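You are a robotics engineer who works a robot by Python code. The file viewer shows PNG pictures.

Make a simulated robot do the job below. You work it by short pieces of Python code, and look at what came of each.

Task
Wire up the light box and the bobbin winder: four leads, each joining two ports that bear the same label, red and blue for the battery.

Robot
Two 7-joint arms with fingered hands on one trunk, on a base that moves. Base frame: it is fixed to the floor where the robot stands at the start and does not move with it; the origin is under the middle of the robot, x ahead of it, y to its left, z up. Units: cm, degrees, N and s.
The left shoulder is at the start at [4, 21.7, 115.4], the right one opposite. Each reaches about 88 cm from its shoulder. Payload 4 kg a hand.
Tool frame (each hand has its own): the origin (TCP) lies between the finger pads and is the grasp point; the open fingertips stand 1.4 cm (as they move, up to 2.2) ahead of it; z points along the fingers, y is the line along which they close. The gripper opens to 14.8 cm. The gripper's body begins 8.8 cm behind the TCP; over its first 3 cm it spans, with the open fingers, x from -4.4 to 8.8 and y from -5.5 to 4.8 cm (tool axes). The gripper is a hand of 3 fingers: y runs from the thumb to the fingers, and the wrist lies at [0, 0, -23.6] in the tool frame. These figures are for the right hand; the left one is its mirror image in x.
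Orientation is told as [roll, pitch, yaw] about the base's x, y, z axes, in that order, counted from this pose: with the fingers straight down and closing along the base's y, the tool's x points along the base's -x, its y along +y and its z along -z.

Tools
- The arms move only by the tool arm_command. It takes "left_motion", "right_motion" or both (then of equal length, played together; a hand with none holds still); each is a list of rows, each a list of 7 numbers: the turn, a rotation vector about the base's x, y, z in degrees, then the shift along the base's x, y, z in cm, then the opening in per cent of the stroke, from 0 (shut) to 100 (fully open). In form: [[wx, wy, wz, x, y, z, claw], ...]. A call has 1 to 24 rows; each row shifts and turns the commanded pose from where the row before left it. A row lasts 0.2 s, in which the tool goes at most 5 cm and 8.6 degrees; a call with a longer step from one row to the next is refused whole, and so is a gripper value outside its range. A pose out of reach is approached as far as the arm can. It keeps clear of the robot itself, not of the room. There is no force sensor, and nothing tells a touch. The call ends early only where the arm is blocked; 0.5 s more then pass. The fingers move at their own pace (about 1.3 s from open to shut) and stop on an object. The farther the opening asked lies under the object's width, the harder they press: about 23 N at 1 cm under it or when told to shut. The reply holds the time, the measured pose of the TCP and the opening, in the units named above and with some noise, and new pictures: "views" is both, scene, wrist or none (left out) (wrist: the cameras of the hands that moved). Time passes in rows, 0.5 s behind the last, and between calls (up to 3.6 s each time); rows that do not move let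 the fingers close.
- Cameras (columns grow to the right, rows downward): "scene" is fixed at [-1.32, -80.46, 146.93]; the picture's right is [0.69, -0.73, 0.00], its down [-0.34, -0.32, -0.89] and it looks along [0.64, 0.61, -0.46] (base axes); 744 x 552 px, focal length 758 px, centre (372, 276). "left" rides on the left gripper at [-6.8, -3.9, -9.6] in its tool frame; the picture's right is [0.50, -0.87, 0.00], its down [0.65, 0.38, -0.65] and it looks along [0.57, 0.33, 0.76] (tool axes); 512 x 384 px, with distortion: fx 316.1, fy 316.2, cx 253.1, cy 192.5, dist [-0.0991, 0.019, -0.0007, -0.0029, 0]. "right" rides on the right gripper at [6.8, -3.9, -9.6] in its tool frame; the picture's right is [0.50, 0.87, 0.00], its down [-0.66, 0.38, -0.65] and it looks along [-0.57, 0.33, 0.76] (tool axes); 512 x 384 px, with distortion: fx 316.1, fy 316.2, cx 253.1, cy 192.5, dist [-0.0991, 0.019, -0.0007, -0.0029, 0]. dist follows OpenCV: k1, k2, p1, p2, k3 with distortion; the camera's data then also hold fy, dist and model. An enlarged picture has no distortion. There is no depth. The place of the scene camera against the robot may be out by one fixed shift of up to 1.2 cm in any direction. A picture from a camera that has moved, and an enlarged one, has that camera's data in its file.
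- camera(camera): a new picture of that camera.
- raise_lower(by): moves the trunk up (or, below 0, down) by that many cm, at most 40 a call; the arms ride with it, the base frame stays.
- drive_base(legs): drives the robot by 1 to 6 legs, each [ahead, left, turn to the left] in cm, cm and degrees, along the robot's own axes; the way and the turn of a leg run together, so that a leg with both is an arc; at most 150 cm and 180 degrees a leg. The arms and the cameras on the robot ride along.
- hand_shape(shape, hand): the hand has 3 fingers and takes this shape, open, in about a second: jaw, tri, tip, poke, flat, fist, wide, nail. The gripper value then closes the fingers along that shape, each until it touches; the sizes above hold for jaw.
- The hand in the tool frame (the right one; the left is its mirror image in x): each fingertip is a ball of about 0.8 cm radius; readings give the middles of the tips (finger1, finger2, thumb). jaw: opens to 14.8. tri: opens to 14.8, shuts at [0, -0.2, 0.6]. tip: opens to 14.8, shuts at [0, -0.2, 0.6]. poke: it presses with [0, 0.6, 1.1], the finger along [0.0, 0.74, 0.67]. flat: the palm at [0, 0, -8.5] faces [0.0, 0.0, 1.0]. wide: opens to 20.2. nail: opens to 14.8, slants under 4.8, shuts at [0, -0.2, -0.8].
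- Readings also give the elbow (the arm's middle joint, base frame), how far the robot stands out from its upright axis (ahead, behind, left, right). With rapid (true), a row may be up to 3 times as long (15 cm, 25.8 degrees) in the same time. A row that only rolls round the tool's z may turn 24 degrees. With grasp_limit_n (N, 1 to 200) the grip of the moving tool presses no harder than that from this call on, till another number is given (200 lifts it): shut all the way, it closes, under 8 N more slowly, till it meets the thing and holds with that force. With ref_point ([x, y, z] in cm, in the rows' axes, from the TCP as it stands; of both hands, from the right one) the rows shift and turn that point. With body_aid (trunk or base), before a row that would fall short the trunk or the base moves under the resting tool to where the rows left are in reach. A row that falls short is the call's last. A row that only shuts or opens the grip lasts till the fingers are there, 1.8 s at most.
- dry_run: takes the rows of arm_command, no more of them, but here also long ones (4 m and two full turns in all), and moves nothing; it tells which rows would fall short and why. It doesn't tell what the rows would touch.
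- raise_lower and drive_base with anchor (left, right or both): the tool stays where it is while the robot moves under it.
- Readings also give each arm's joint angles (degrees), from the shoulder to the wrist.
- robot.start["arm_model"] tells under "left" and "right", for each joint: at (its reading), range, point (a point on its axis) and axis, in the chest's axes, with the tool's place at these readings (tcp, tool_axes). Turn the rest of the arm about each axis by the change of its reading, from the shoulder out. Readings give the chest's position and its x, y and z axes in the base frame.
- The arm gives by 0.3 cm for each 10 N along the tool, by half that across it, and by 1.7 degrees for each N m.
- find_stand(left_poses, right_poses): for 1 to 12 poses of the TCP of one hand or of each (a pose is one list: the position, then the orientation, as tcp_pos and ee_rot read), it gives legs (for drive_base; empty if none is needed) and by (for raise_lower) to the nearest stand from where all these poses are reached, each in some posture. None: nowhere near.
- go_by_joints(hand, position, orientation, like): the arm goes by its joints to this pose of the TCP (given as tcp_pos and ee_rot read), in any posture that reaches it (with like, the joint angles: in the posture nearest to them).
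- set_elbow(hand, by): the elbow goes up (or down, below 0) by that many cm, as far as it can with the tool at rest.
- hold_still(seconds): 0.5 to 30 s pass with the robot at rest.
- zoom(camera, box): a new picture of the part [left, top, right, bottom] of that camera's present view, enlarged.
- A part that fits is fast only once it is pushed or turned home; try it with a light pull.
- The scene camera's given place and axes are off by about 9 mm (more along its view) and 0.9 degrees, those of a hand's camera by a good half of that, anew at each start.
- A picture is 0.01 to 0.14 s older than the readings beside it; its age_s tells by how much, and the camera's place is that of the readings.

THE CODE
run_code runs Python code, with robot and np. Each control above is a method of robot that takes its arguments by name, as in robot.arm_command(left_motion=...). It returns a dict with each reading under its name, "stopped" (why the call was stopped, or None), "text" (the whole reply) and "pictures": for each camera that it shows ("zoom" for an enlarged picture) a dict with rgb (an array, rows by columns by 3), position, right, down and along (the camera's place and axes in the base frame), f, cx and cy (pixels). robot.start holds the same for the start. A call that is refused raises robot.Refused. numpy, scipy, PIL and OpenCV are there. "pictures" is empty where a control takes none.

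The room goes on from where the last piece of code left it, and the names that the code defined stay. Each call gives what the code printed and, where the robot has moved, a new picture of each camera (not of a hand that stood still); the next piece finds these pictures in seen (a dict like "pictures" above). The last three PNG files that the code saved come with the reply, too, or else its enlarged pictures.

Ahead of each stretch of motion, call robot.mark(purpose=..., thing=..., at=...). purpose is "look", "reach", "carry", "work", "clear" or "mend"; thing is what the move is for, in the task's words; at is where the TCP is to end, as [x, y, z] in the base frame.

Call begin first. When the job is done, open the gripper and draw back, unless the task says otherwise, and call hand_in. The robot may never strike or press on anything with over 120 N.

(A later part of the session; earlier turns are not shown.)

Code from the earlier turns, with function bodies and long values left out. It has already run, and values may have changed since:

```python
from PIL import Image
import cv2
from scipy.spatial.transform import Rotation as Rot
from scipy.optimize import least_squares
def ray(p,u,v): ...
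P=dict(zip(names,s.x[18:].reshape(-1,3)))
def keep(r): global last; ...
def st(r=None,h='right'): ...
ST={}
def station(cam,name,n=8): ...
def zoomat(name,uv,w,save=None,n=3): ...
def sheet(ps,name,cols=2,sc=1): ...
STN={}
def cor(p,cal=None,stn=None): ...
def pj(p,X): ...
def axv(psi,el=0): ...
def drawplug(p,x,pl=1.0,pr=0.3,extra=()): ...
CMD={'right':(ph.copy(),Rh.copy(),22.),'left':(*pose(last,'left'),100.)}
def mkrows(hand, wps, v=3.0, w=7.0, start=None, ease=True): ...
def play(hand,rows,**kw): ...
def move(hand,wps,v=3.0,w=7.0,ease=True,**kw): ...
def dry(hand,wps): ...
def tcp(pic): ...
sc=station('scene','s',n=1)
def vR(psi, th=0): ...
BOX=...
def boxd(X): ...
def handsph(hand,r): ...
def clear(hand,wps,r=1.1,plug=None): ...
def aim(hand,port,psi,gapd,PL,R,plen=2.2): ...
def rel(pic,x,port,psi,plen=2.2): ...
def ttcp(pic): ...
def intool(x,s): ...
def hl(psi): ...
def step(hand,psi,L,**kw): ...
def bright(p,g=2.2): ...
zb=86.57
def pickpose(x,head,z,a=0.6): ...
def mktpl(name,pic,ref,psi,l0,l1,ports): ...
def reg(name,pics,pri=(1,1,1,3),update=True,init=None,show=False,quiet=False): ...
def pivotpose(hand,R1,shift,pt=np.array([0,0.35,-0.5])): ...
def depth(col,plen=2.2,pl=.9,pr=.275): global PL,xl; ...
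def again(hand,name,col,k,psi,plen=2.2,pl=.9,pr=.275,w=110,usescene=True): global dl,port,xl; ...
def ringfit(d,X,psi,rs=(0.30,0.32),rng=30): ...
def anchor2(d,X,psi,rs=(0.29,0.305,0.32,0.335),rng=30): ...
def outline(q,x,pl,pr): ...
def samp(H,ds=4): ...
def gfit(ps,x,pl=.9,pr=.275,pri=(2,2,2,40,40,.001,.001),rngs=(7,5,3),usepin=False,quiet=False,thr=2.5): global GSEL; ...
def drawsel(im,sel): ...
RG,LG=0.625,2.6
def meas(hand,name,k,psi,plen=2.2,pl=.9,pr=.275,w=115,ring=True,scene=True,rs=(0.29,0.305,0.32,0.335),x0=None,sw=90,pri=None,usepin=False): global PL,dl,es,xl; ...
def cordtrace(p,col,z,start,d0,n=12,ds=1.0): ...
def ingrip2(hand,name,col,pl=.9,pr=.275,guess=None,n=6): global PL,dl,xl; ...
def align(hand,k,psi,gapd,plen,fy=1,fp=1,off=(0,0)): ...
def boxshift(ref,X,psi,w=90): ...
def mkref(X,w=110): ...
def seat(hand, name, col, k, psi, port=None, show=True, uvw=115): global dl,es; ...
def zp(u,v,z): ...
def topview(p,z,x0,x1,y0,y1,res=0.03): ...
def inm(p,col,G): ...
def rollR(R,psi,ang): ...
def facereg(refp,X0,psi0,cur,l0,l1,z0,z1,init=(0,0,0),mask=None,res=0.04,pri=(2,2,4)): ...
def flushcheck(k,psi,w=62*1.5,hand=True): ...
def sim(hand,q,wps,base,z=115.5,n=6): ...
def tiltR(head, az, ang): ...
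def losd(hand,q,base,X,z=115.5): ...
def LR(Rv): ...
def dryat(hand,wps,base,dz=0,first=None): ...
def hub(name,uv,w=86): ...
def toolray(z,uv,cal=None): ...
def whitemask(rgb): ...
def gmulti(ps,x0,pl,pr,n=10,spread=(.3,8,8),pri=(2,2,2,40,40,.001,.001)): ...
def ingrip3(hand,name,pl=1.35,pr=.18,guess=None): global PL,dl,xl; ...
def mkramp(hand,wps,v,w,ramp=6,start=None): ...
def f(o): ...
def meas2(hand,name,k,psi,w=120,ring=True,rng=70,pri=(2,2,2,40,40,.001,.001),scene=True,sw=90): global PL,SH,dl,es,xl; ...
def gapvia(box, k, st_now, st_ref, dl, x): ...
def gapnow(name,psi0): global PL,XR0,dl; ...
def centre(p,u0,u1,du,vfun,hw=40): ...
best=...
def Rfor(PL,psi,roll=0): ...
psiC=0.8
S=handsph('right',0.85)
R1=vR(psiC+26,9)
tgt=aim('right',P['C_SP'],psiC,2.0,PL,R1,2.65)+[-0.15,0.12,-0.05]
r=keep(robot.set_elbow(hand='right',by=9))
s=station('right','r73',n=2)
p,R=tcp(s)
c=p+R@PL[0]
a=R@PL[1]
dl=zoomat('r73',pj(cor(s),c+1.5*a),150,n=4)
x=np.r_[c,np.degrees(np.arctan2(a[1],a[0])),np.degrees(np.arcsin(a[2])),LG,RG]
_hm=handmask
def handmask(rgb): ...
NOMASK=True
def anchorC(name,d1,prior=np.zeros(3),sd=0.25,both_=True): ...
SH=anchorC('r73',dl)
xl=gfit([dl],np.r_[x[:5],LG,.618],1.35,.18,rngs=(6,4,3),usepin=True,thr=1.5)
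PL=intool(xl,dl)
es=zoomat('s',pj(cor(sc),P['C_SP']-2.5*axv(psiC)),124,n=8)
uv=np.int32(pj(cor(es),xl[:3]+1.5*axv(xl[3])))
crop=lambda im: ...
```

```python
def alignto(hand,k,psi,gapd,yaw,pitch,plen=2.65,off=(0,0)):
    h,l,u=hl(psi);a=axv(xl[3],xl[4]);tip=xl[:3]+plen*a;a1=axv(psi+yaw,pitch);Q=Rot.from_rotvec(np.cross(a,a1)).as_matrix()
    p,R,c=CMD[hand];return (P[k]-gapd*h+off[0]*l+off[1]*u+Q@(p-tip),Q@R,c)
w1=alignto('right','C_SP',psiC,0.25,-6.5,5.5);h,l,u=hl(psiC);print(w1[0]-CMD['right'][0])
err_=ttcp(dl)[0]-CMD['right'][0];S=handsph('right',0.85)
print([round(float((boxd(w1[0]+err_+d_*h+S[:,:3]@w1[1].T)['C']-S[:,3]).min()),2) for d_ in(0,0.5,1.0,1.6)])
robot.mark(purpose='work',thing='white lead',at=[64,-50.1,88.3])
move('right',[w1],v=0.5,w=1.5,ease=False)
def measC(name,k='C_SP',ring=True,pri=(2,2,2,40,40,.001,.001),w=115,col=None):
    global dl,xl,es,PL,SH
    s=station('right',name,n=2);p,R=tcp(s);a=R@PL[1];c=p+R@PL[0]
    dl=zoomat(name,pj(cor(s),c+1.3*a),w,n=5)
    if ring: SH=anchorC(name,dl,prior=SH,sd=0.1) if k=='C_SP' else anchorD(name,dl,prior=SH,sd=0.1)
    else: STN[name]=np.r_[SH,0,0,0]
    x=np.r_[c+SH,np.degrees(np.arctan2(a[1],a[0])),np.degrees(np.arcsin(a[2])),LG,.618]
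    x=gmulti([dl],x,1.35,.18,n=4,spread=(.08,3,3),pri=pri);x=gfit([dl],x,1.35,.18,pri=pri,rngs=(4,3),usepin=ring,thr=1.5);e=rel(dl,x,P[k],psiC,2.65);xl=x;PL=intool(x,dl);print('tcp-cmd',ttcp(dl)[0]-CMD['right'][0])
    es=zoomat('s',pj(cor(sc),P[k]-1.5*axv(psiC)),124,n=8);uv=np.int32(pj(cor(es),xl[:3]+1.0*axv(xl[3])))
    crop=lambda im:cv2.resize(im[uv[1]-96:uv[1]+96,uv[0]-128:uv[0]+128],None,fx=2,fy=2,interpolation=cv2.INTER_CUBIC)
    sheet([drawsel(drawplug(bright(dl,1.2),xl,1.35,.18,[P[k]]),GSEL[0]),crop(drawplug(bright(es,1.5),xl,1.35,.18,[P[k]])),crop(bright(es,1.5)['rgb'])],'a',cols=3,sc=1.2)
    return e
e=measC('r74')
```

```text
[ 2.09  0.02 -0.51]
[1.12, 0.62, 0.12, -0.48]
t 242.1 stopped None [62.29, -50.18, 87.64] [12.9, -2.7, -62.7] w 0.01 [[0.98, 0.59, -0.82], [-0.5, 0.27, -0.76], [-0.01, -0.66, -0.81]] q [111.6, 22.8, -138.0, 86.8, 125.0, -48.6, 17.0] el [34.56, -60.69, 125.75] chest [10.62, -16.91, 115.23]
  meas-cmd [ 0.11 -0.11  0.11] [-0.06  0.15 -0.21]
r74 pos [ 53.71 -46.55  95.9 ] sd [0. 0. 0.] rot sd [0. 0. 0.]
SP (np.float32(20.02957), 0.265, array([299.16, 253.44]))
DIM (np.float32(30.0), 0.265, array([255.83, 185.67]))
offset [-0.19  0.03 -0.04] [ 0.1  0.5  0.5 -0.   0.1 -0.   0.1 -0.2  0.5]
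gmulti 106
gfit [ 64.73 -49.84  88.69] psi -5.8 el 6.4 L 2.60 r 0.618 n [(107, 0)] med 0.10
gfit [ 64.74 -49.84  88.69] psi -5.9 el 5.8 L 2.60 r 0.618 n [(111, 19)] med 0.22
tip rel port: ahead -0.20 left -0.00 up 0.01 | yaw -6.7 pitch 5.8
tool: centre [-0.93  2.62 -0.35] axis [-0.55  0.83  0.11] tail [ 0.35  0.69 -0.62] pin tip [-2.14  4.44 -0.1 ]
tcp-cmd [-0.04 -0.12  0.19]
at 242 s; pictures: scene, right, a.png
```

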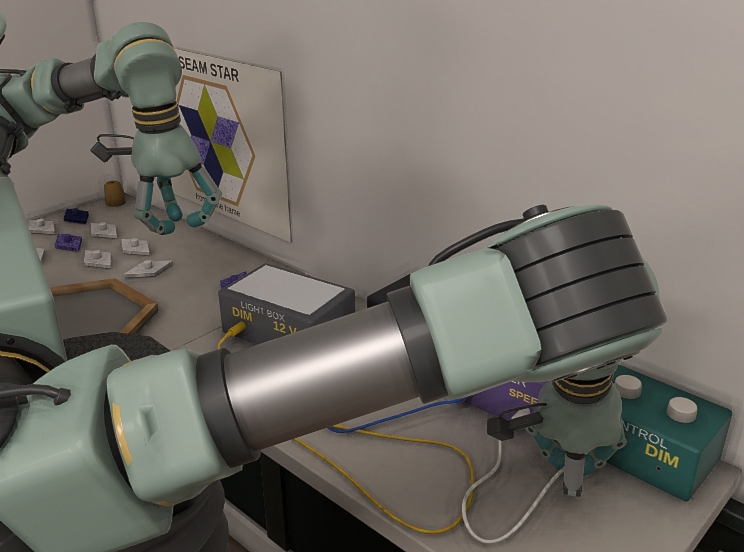

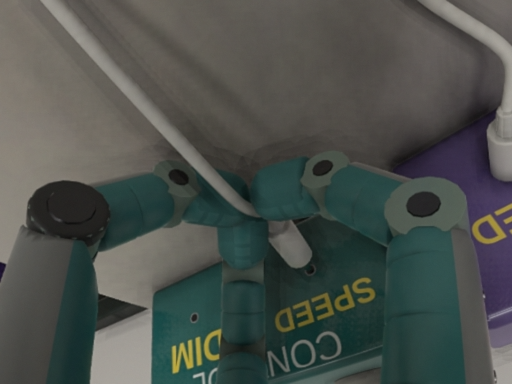

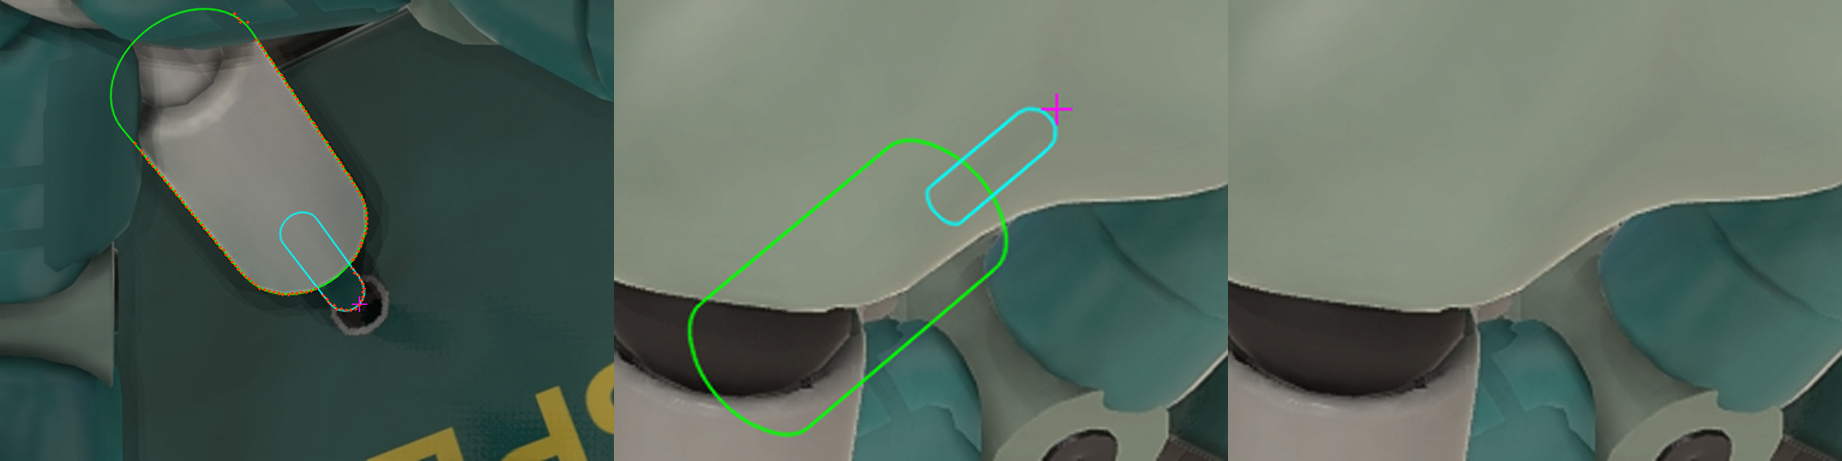

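```python
step('right',psiC,[(0.25,0,0),(0.25,-0.015,0.01),(0.25,-0.02,0.02)])
e=measC('r75',ring=False,pri=(2,2,2,6,6,.001,.001))
```

```text
t 243.3 stopped None [62.82, -50.23, 87.59] [12.9, -2.8, -62.7] w 0.01 [[0.98, 0.59, -0.82], [-0.48, 0.29, -0.84], [-0.01, -0.66, -0.81]] q [108.7, 24.2, -132.7, 84.7, 123.1, -53.6, 18.7] el [34.79, -61.31, 124.41] chest [10.46, -16.89, 115.03]
  meas-cmd [-0.11 -0.13  0.03] [-0.15  0.11 -0.21]
r75 pos [ 54.27 -46.62  95.85] sd [0. 0. 0.] rot sd [0. 0. 0.]
gmulti 103
gfit [ 65.22 -49.86  88.67] psi -4.8 el 6.6 L 2.60 r 0.618 n [(106, 0)] med 0.03
gfit [ 65.24 -49.86  88.67] psi -5.0 el 5.8 L 2.60 r 0.618 n [(111, 0)] med 0.21
tip rel port: ahead 0.30 left 0.01 up -0.01 | yaw -5.8 pitch 5.8
tool: centre [-0.87  2.56 -0.37] axis [-0.54  0.84  0.12] tail [ 0.38  0.62 -0.64] pin tip [-2.05  4.4  -0.11]
tcp-cmd [-0.21 -0.14  0.13]
at 243 s; pictures: scene, right, a.png
```

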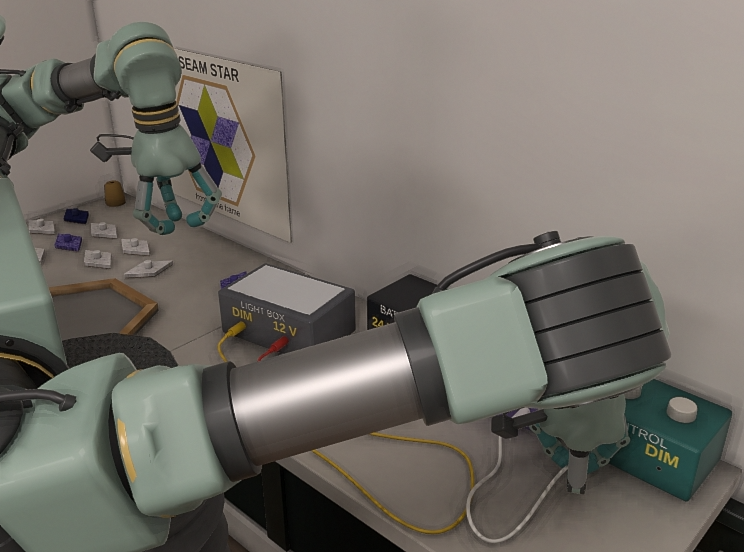

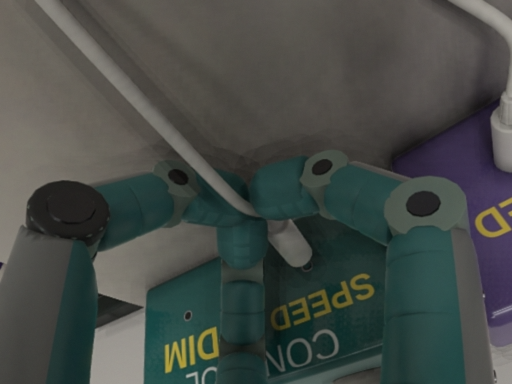

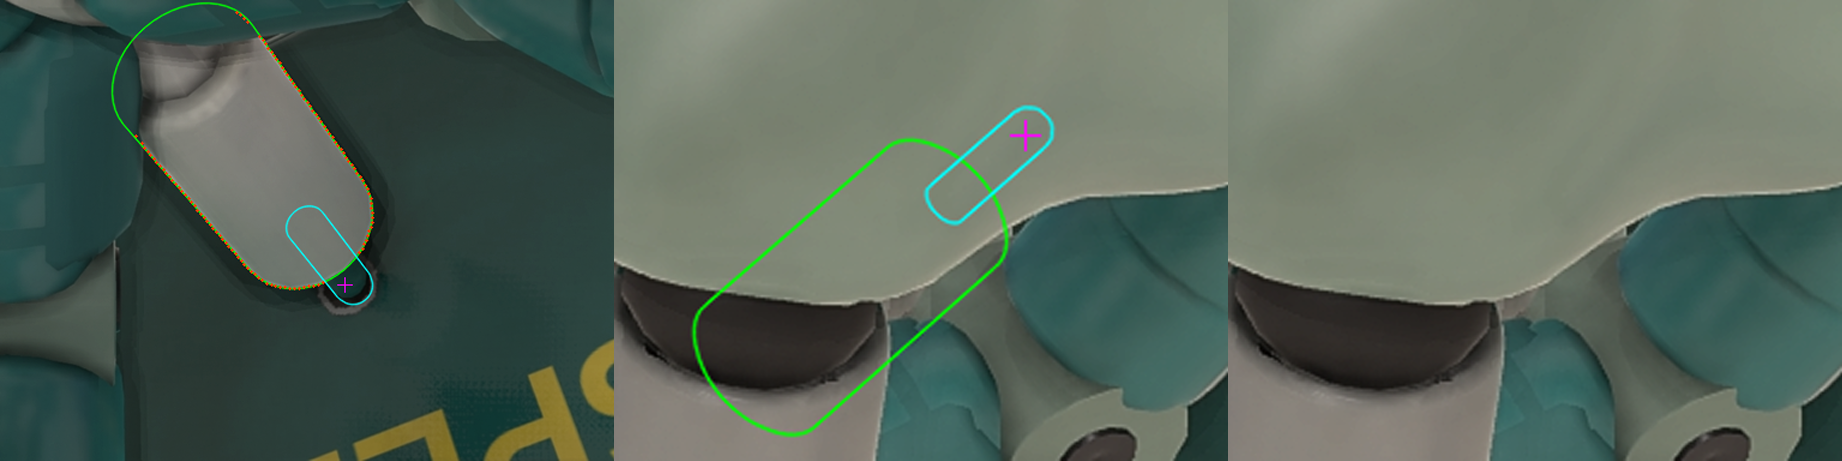

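```python
step('right',psiC,[(0.0,-0.12,0.12),(0.02,-0.12,0.12),(0.05,-0.12,0.12),(0.1,-0.1,0.1),(0.15,0,0)])
e=measC('r76',ring=False,pri=(2,2,2,10,10,.001,.001))
```

```text
t 244.8 stopped None [63.33, -50.64, 88.17] [13.0, -2.8, -62.6] w 0.01 [[1.09, 0.49, -0.8], [-0.48, 0.29, -0.84], [-0.01, -0.66, -0.81]] q [105.7, 26.8, -125.6, 83.6, 120.6, -60.1, 21.0] el [33.98, -62.23, 122.58] chest [10.58, -16.93, 115.0]
  meas-cmd [ 0.08 -0.09  0.15] [-0.1   0.02 -0.11]
r76 pos [ 54.53 -47.13  96.25] sd [0. 0. 0.] rot sd [0. 0. 0.]
gmulti 97
gfit [ 65.5  -50.16  88.78] psi 0.6 el 1.5 L 2.60 r 0.618 n [(102, 0)] med 0.02
gfit [ 65.5  -50.16  88.78] psi 0.8 el 1.8 L 2.60 r 0.618 n [(103, 0)] med 0.01
tip rel port: ahead 0.58 left -0.02 up -0.09 | yaw 0.0 pitch 1.8
tool: centre [-0.68  2.6  -0.09] axis [-0.45  0.87  0.19] tail [ 0.36  0.56 -0.53] pin tip [-1.66  4.52  0.33]
tcp-cmd [-0.28 -0.19  0.05]
at 245 s; pictures: scene, right, a.png
```

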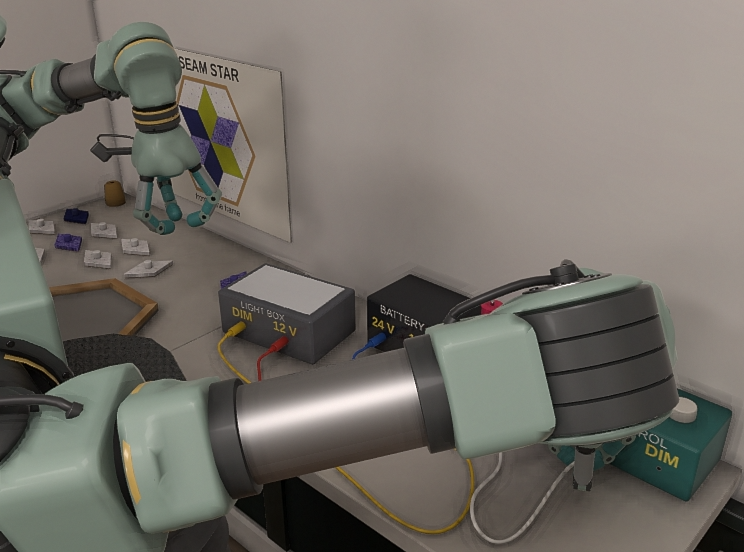

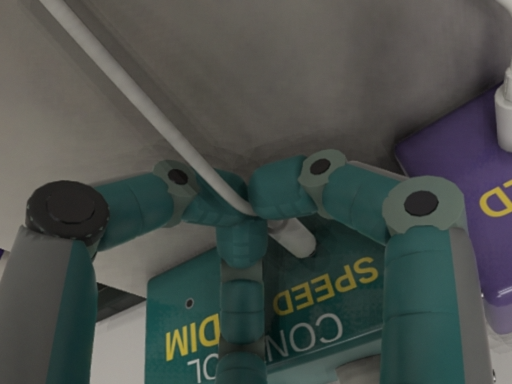

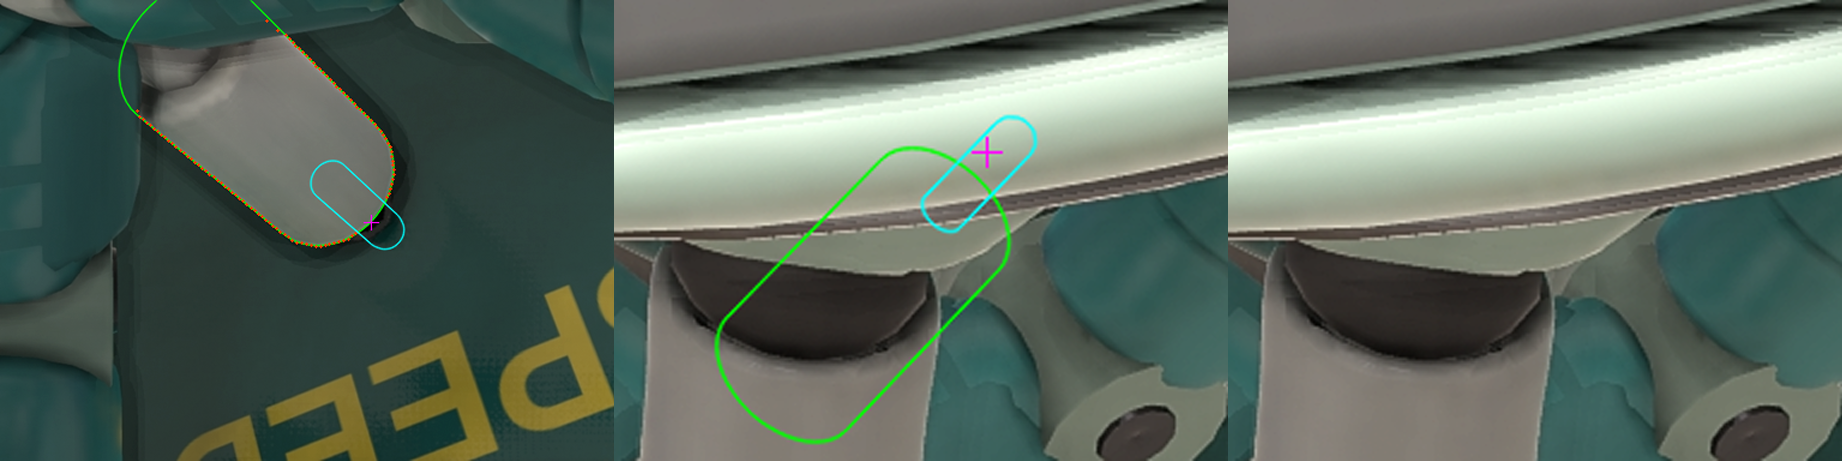

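```python
h,l,u=hl(psiC);pt=np.array([0.3,0.6,-0.58])
wa=pivotpose('right',vR(psiC+13,14),0.3*h+0.08*u,pt=pt);wb=(wa[0]+1.05*h,wa[1],0)
S=handsph('right',0.85);print({k:round(float((d-S[:,3]).min()),2) for k,d in boxd(wb[0]+[-.5,-.12,.08]+S[:,:3]@wb[1].T).items()})
rows=mkrows('right',[wa],v=0.3,w=2.6,ease=False)+mkrows('right',[wb],v=0.22,w=2,ease=False,start=wa)
play('right',rows)
# a lettering template of the control box, from the hand picture in which both ports were fixed
mktpl('C',ST['r73'],'C_SP',psiC,-2.8,2.8,['C_SP'])
def gapC(name,k='C_SP',tpl='C',ref='r74'):
    global dl,PL,xl
    s=station('right',name,n=2);STN[name]=np.r_[SH,0,0,0];p,R=tcp(s);a=R@PL[1];c=p+R@PL[0]
    xb_,ob_=reg(tpl,[s],update=False,pri=(1,1,1,0.5));X=ob_[k]
    dl=zoomat(name,pj(cor(s),X-1.0*axv(psiC)),115,n=5)
    x=gmulti([dl],np.r_[X-1.45*axv(psiC),psiC,0,LG,.618],1.35,.18,n=5,spread=(.12,2,2),pri=(2,2,2,3,3,.001,.001));PL=intool(x,dl);xl=x
    e=rel(dl,x,X,psiC,1.3);v=X-cor(dl)['position'];v/=np.linalg.norm(v);v=np.array(hl(psiC))@v
    t=-(e[1]*v[1]+e[2]*v[2])/(v[1]**2+v[2]**2);print('shoulder gap %.2f'%(-(e[0]+t*v[0])),'off-axis',(e+t*v)[1:])
    sheet([drawplug(bright(dl,1.5),x,.01,.005,[X]),bright(zoomat(name,pj(cor(s),X),86,n=5),1.8)],'a',sc=1.4)
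gapC('r77')
```

```text
{'LB': 32.71, 'B': 18.57, 'W': 1.65, 'C': 0.08, 'wall': 9.65, 'spool': 13.18}
t 247.4 stopped None [64.34, -50.55, 88.09] [13.7, -0.2, -76.1] w 0.01 [[1.22, 0.3, -0.85], [-0.55, 0.08, -0.84], [0.01, -0.75, -0.85]] q [104.3, 25.9, -123.6, 81.0, 120.3, -61.7, 34.6] el [34.81, -61.67, 121.66] chest [10.3, -16.95, 114.96]
  meas-cmd [-0.15 -0.13  0.01] [-0.27  0.24  0.1 ]
r77 pos [ 56.65 -45.47  96.65] sd [0. 0. 0.] rot sd [0. 0. 0.]
reg C [ 67.61 -50.07  88.94  -0.09] moved [ 0.04  0.04 -0.01 -0.89] rms 0.081 seen 1.00
gmulti 99
gfit [ 66.28 -50.11  88.9 ] psi 1.7 el 1.6 L 2.60 r 0.618 n [(110, 0)] med 0.25
tool: centre [-0.06  2.41 -0.09] axis [-0.21  0.96  0.21] tail [ 0.43  0.18 -0.57] pin tip [-0.52  4.51  0.37]
tip rel port: ahead -0.03 left -0.01 up -0.01 | yaw 0.9 pitch 1.6
shoulder gap 0.04 off-axis [ 0. -0.]
at 247 s; pictures: scene, right, a.png
```

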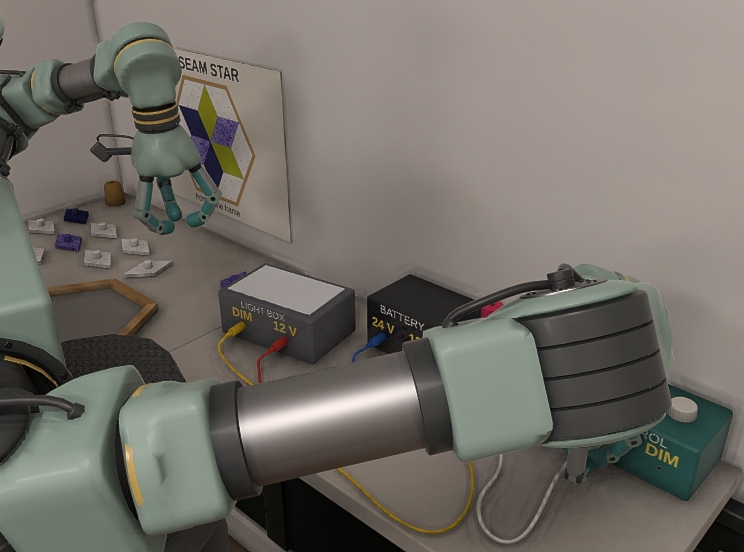

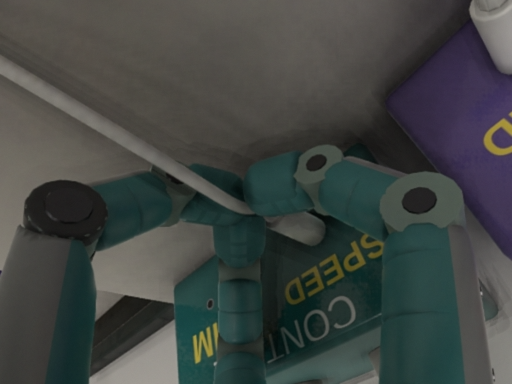

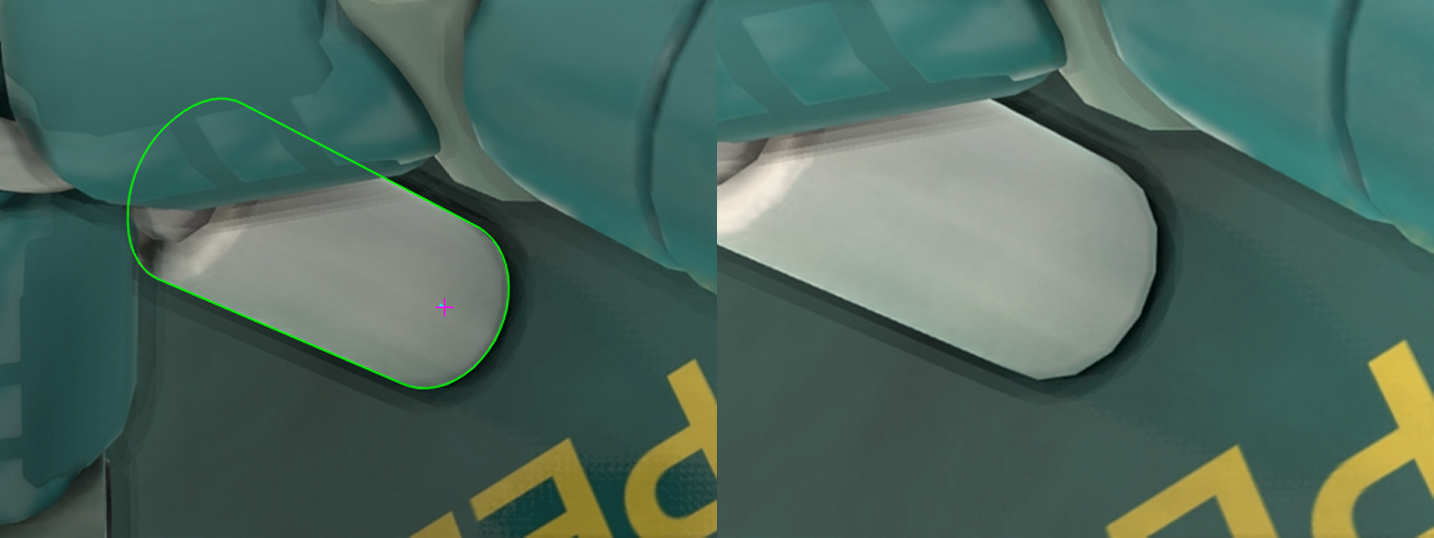

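```python
gapC('r78')
es=zoomat('s',pj(cor(sc),P['C_SP']-1.2*axv(psiC)),124,n=8)
Image.fromarray(bright(es,1.6)['rgb']).save('b.png')
Image.fromarray(cv2.resize(bright(ST['r78'],1.3)['rgb'],None,fx=2,fy=2,interpolation=cv2.INTER_CUBIC)).save('c.png')
print(BOX)
```

```text
r78 pos [ 56.65 -45.47  96.65] sd [0. 0. 0.] rot sd [0. 0. 0.]
reg C [ 67.61 -50.07  88.94  -0.08] moved [ 0.04  0.04 -0.01 -0.88] rms 0.081 seen 1.00
gmulti 98
gfit [ 66.27 -50.11  88.9 ] psi 1.6 el 1.5 L 2.60 r 0.618 n [(109, 0)] med 0.23
tool: centre [-0.06  2.4  -0.09] axis [-0.21  0.96  0.21] tail [ 0.44  0.18 -0.58] pin tip [-0.52  4.5   0.36]
tip rel port: ahead -0.03 left -0.00 up -0.01 | yaw 0.8 pitch 1.5
shoulder gap 0.05 off-axis [ 0. -0.]
{'LB': (array([56.76, -6.2 ]), np.float64(11.816207359098954), -4.4, 12.4, 11.0, 93.6), 'B': (array([ 67.16, -22.85]), 0.8, -3.6, 10.6, 10.5, 93.6), 'W': (array([ 65.7 , -32.75]), 5.6, -12.2, 4.2, 10, 93.6), 'C': (array([ 67.57, -50.11]), 0.8, -11.3, 3.8, 9.7, 93.6)}
at 247 s; pictures: a.png, b.png, c.png
```

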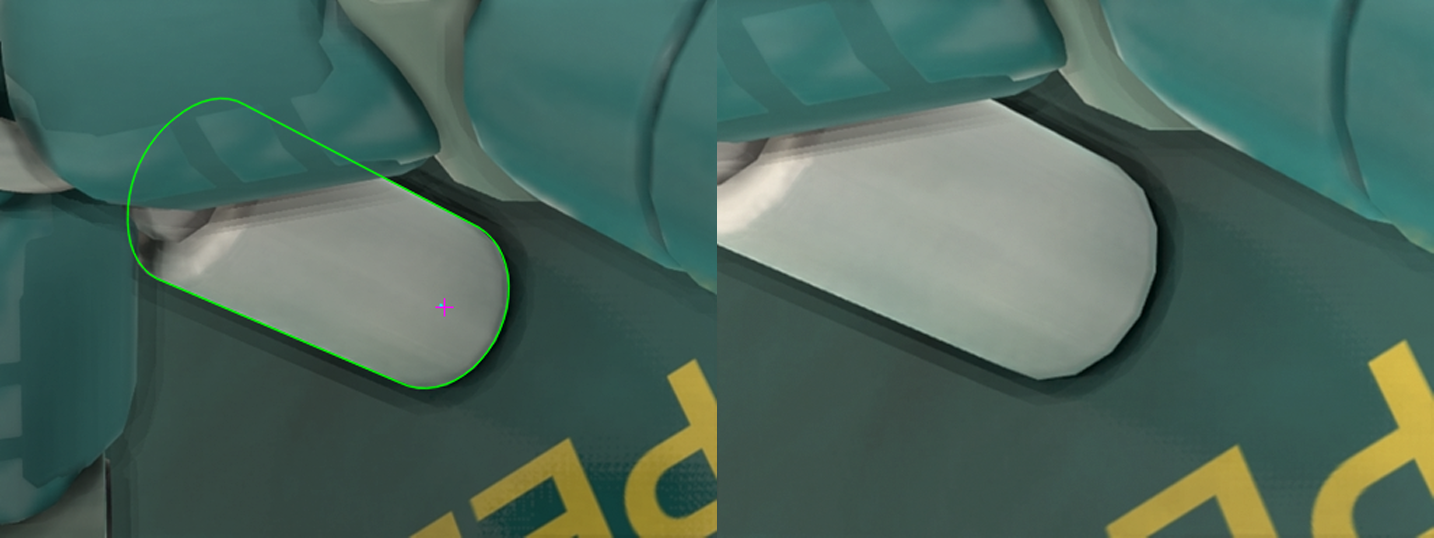

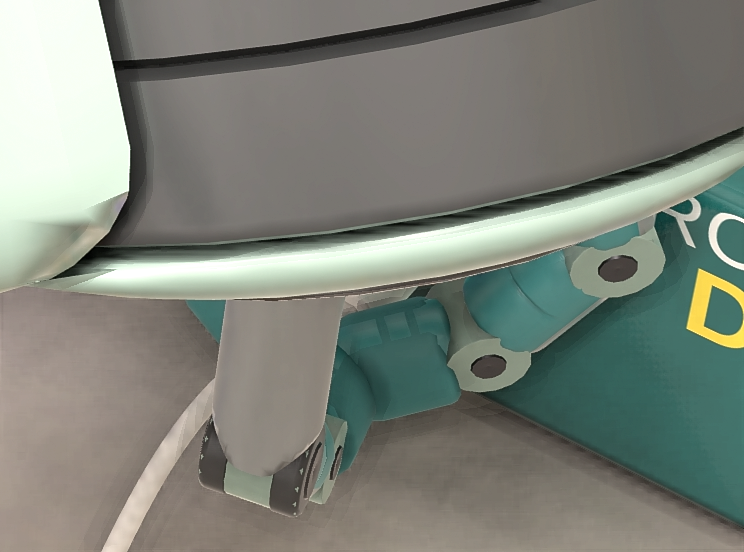

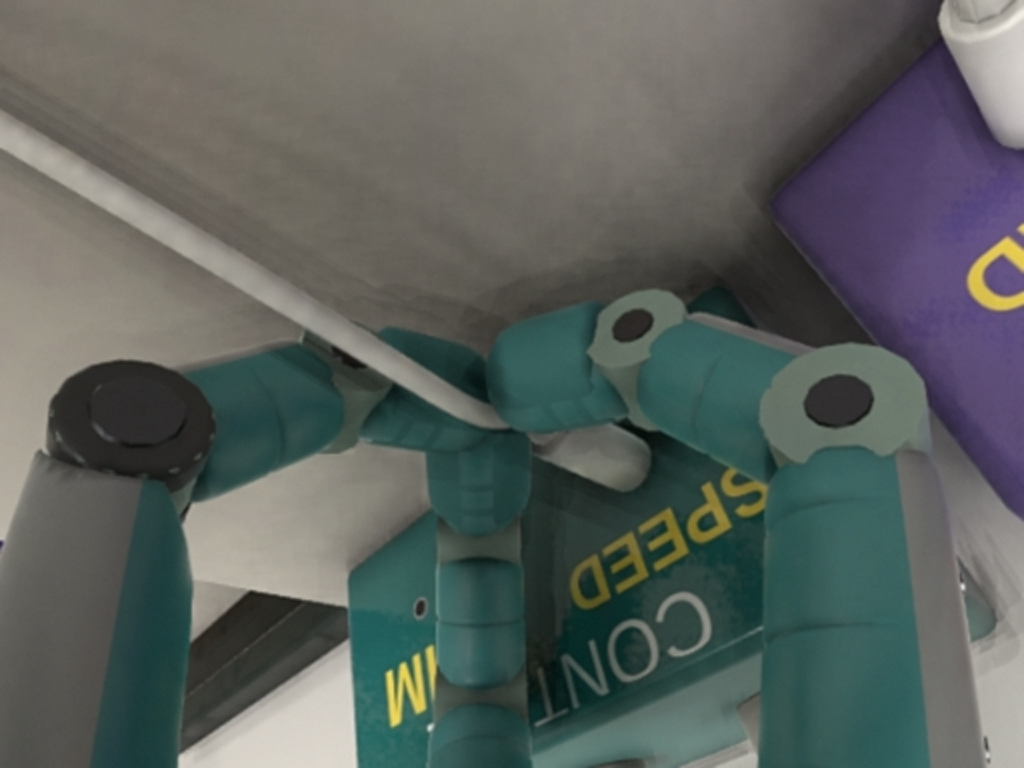

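```python
R1=vR(psiC+12,17)
wp=pivotpose('right',R1,0.38*axv(psiC),pt=np.array([0.3,0.4,-0.58]))
print(wp[0]);clear('right',[wp])
robot.mark(purpose='work',thing='white lead, SPEED port of the control box',at=[float(v) for v in wp[0]])
r=move('right',[wp],v=0.15,w=1.2,ease=False)
gapC('r79')
```

```text
[ 64.9  -50.41  88.07]
{'W': (0.78, 4, 1.0), 'C': (-0.68, 10, 1.0)}
t 248.4 stopped None [64.61, -50.46, 88.17] [16.7, 0.0, -77.0] w 0.01 [[1.22, 0.15, -0.88], [-0.55, 0.08, -0.84], [0.01, -0.75, -0.85]] q [104.3, 27.0, -123.8, 83.1, 116.2, -58.0, 36.7] el [34.43, -62.71, 121.72] chest [10.26, -16.92, 114.89]
  meas-cmd [-0.29 -0.05  0.1 ] [-0.07  0.29  0.2 ]
r79 pos [ 56.7  -45.45  96.32] sd [0. 0. 0.] rot sd [0. 0. 0.]
reg C [ 67.75 -50.11  88.9   -0.19] moved [ 0.18  0.   -0.05 -0.99] rms 0.099 seen 1.00
gmulti 93
gfit [ 66.43 -50.11  88.89] psi 0.7 el 0.8 L 2.60 r 0.618 n [(98, 0)] med 0.22
tool: centre [ 0.01  2.19 -0.03] axis [-0.21  0.94  0.27] tail [ 0.5  -0.   -0.66] pin tip [-0.46  4.25  0.56]
tip rel port: ahead -0.02 left 0.02 up 0.00 | yaw -0.1 pitch 0.8
shoulder gap 0.00 off-axis [ 0.01 -0.01]
at 248 s; pictures: scene, a.png
```

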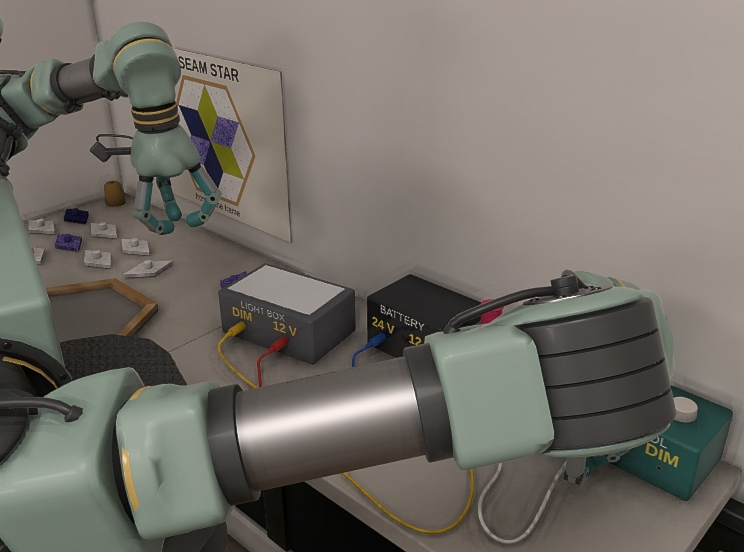

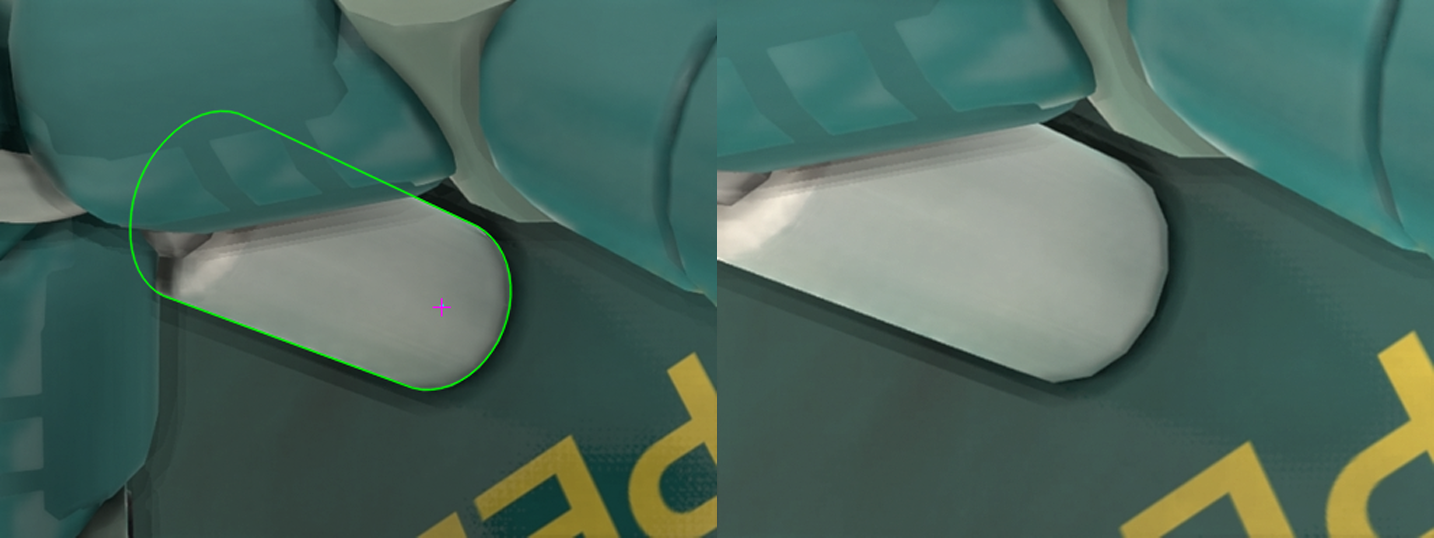

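```python
robot.mark(purpose='work',thing='white lead, light pull to check',at=[float(v) for v in CMD['right'][0]-0.85*axv(psiC)])
r=step('right',psiC,[(-.3,0,0),(-.3,0,0),(-.25,0,0)])
gapC('r80')
```

```text
t 250.3 stopped None [64.3, -50.44, 88.29] [16.9, -0.2, -77.0] w 0.01 [[1.22, 0.41, -0.88], [-0.54, 0.33, -0.78], [0.05, -0.61, -0.81]] q [105.0, 27.9, -124.2, 85.4, 114.9, -57.3, 38.1] el [34.19, -62.93, 122.04] chest [10.48, -16.87, 114.9]
  meas-cmd [ 0.25 -0.02  0.22] [-0.22  0.05  0.2 ]
r80 pos [ 56.21 -45.41  96.31] sd [0. 0. 0.] rot sd [0. 0. 0.]
reg C [ 67.67 -50.09  88.91  -0.13] moved [ 0.11  0.02 -0.04 -0.93] rms 0.100 seen 1.00
gmulti 93
gfit [ 66.36 -50.08  88.9 ] psi 0.7 el 1.2 L 2.60 r 0.618 n [(103, 0)] med 0.26
tool: centre [-0.07  2.58  0.08] axis [-0.21  0.94  0.26] tail [ 0.42  0.39 -0.53] pin tip [-0.53  4.65  0.66]
tip rel port: ahead -0.01 left 0.03 up 0.01 | yaw -0.1 pitch 1.2
shoulder gap -0.03 off-axis [ 0.01 -0.01]
at 250 s; pictures: scene, right, a.png
```

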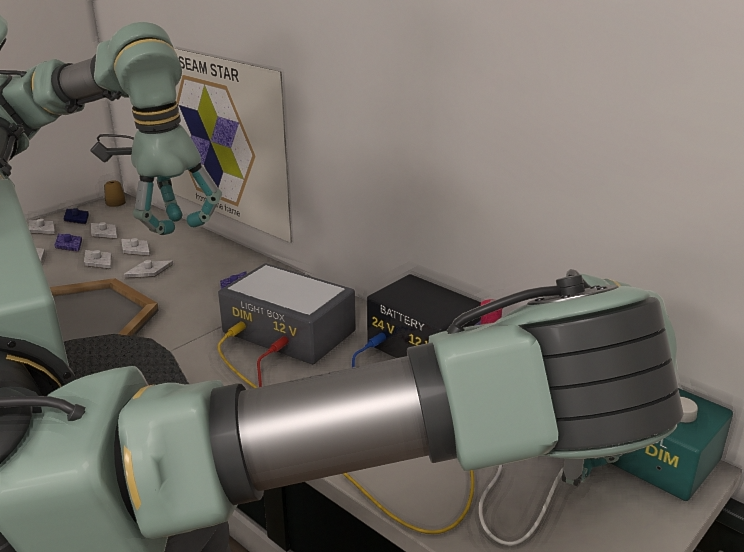

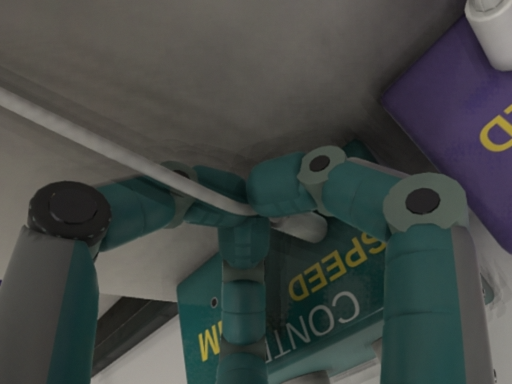

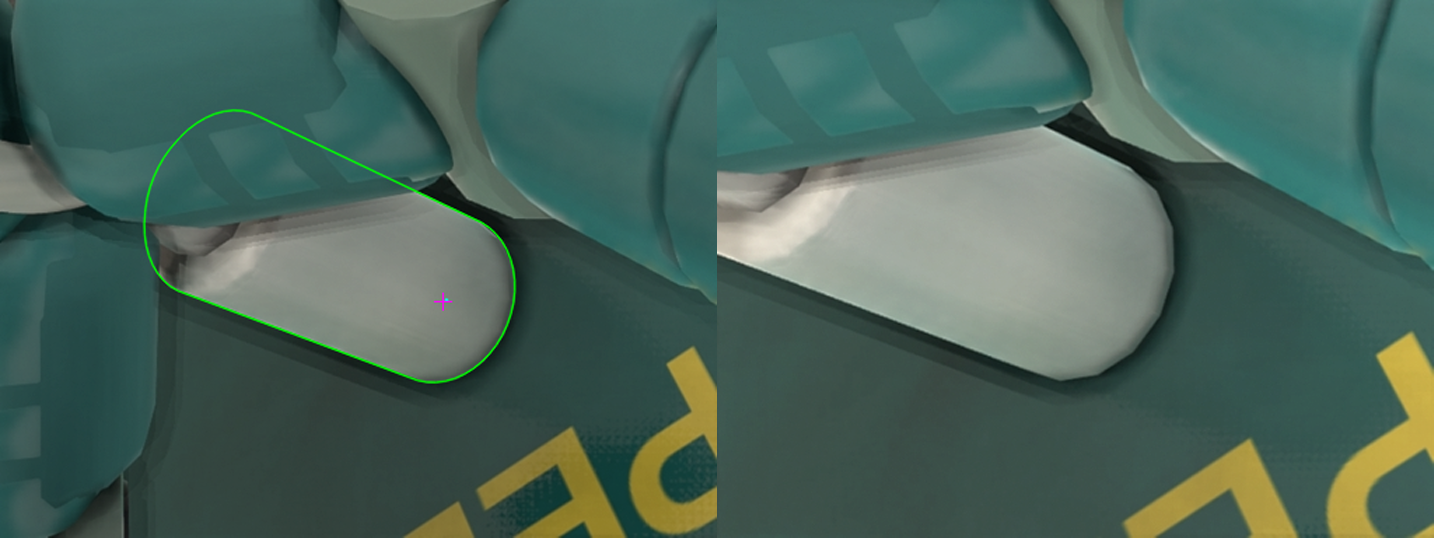

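```python
h,l,u=hl(psiC)
rows=[[0,0,0,*map(float,0.15*h),9],[0,0,0,*map(float,-0.15*h-0.15*l+0.3*u),15],[0,0,0,*map(float,-0.3*h-0.3*l+0.7*u),19],[0,0,0,*map(float,-0.3*h-0.6*l+0.8*u),19]]
robot.mark(purpose='clear',thing='white lead',at=[float(v) for v in CMD['right'][0]+np.sum([x[3:6] for x in rows],0)])
r=play('right',rows)
s=station('right','r81',n=2)
Image.fromarray(cv2.resize(bright(s,1.3)['rgb'],None,fx=2,fy=2,interpolation=cv2.INTER_CUBIC)).save('c.png')
```

```text
t 251.7 stopped None [63.62, -51.59, 89.93] [16.9, -0.2, -77.0] w 2.77 [[1.98, 1.05, -0.81], [-1.81, 1.11, -0.79], [0.03, -2.22, -0.79]] q [106.9, 30.0, -123.7, 86.6, 116.5, -59.2, 37.3] el [32.89, -63.77, 123.04] chest [10.44, -16.88, 114.9]
  meas-cmd [ 0.15 -0.11  0.06] [-0.22  0.05  0.2 ]
r81 pos [ 55.54 -46.47  98.04] sd [0. 0. 0.] rot sd [0. 0. 0.]
at 252 s; pictures: scene, right, c.png
```

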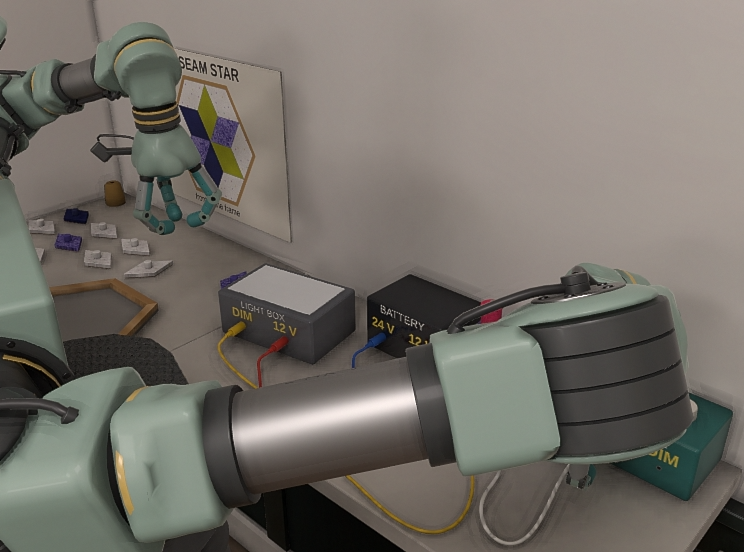

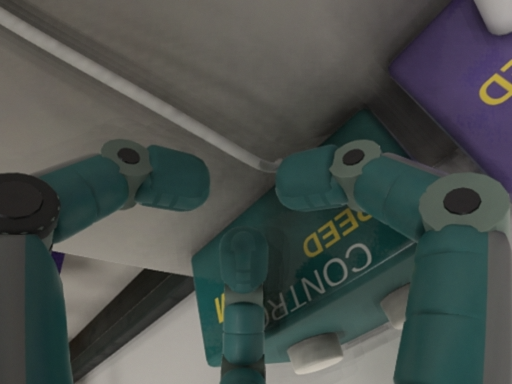

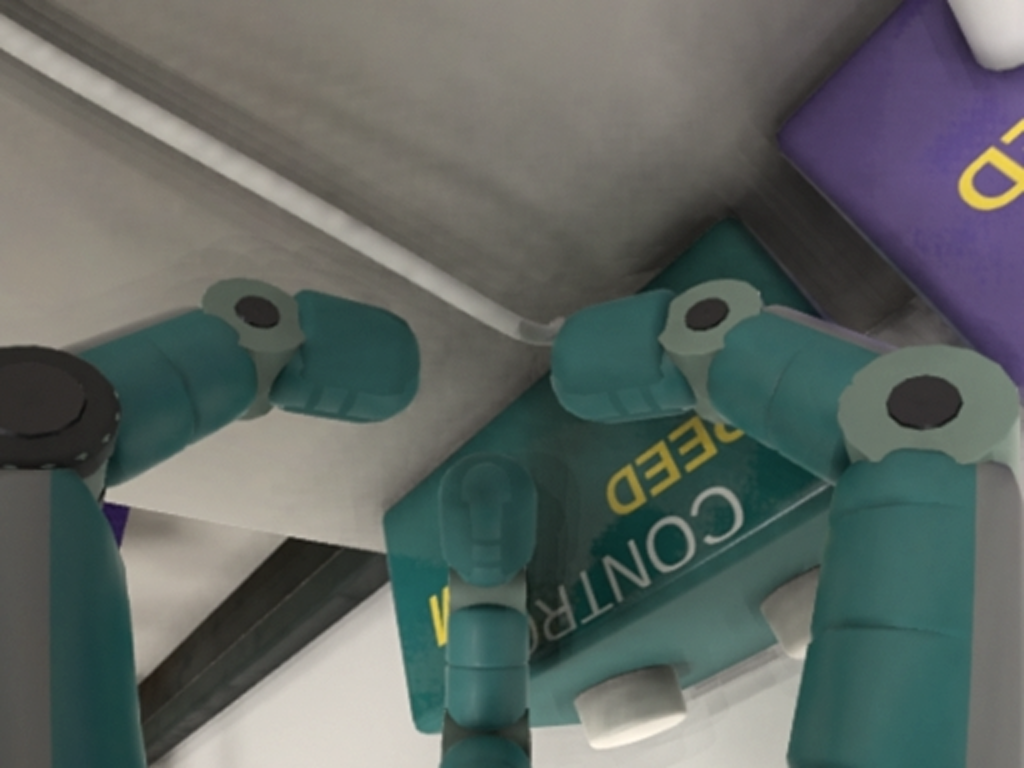

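```python
sl=station('left','l14',n=3)
Image.fromarray(cv2.resize(bright(sl,1.3)['rgb'],None,fx=2,fy=2,interpolation=cv2.INTER_CUBIC)).save('c.png')
print(pj(cor(sl),np.array([46.2,-14.8,86.57])))
print([k for k in STN])
print(sc['st'] if 'st' in sc else None)
```

```text
l14 pos [ 46.1   15.86 113.42] sd [0. 0. 0.] rot sd [0. 0. 0.]
[ 54.62 190.89]
['l0', 'r0', 'r1', 'r2', 'r11', 'r3', 'r4', 'r5', 'r6', 'r7', 'r14', 'r19', 'r20', 'r21', 'r22', 'r31', 'r32', 'r43', 'r44', 'r50', 'r51', 'r61', 'r62', 'l8', 'l9', 'l10', 'l11', 'l12', 'l13', 'r70', 'r73', 'r74', 'r75', 'r76', 'r77', 'r78', 'r79', 'r80']
s
at 252 s; pictures: c.png
```

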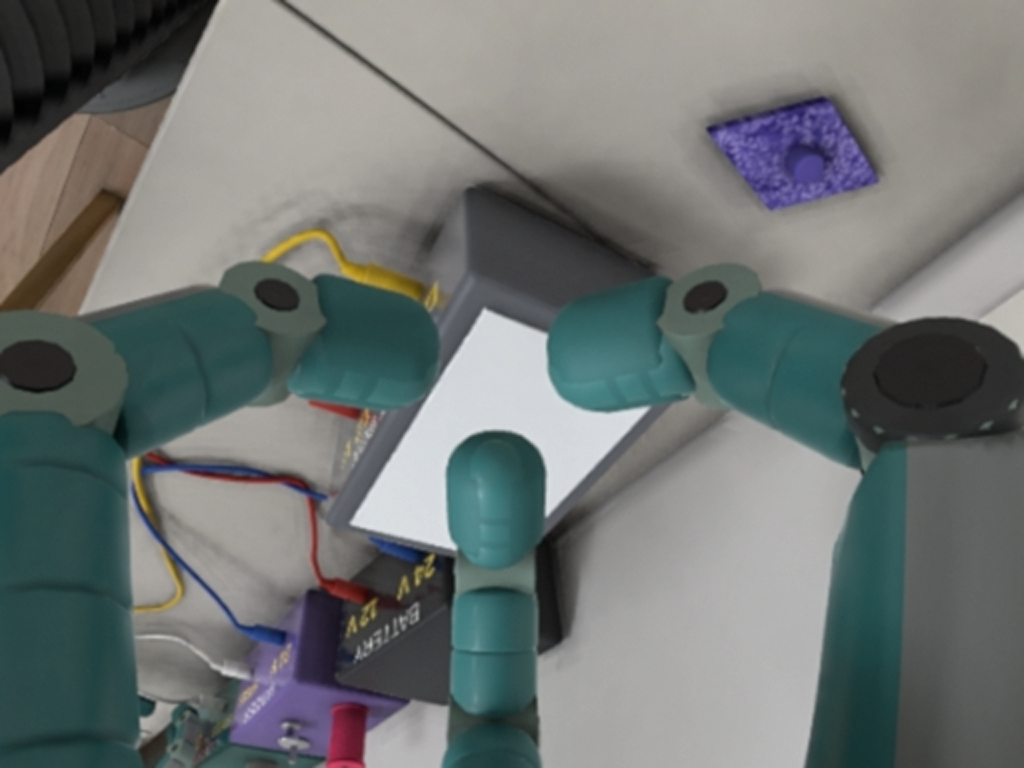

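```python
xY=np.r_[46.2,-14.8,zb,93,0,LG,.618]
g=pickpose(xY,103,94.4,0.9);print(g)
wps=[((61.5,-51,94.5),vR(18,12),16),((54,-37,98),vR(58,4),15),(g,vR(103,0),15)]
clear('right',wps)
dry('right',wps+[(g-[0,0,8.6],vR(103,0),15),(g-[0,0,2],vR(103,0),0),((52,-38,94),vR(55,4),0),((60,-57.5,89.5),vR(10,10),0),((64.6,-57.8,88.1),vR(13,16),0)])
```

```text
[ 46.47 -17.67  94.4 ]
{'C': (1.26, 9, 0.02)}
every row is in reach
right fingertips at the last pose, as now bent (base frame): [[65.0, -55.8, 89.3], [65.9, -59.6, 89.3], [62.4, -58.4, 88.4]]
at 252 s; pictures: scene
```

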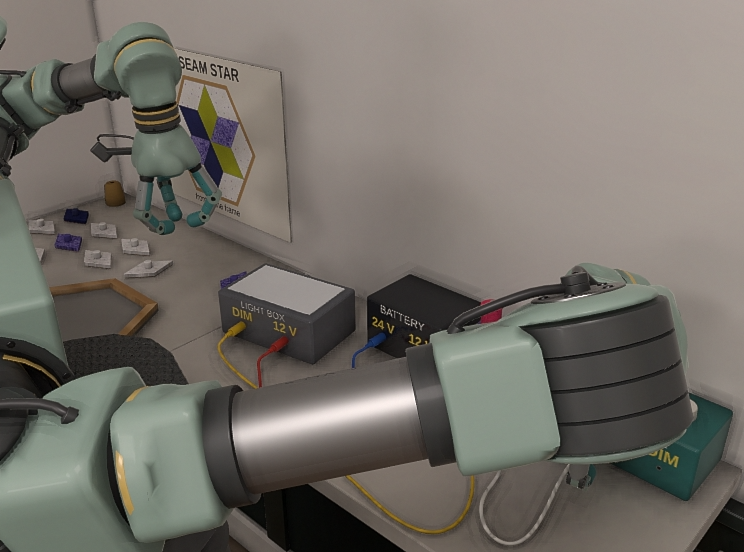

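```python
robot.mark(purpose='reach',thing='yellow DIM lead, free plug',at=[float(v) for v in g])
r=move('right',wps,v=3.2,w=7.5)
NOMASK=False
s=station('right','r82',n=2)
Image.fromarray(cv2.resize(bright(s,1.3)['rgb'],None,fx=2,fy=2,interpolation=cv2.INTER_CUBIC)).save('c.png')
sc=station('scene','s',n=4)
es=zoomat('s',pj(cor(sc),P['C_SP']-1.2*axv(psiC)+[0,-2,0]),124,n=8)
Image.fromarray(bright(es,1.6)['rgb']).save('b.png')
```

```text
t 256.2 stopped None [46.49, -17.71, 94.52] [0.0, 0.3, 12.8] w 2.23 [[1.75, 0.96, -0.84], [-1.6, 1.01, -0.81], [0.08, -1.96, -0.77]] q [110.9, -4.3, -105.1, 105.5, 130.4, -82.0, 6.7] el [41.26, -43.94, 127.31] chest [10.54, -16.65, 115.08]
  meas-cmd [ 0.02 -0.04  0.12] [-0.07  0.29 -0.2 ]
r82 pos [ 40.65 -23.16 104.18] sd [0. 0. 0.] rot sd [0. 0. 0.]
s pos [ -1.32 -80.46 146.93] sd [0. 0. 0.] rot sd [0. 0. 0.]
at 256 s; pictures: scene, right, c.png, b.png
```

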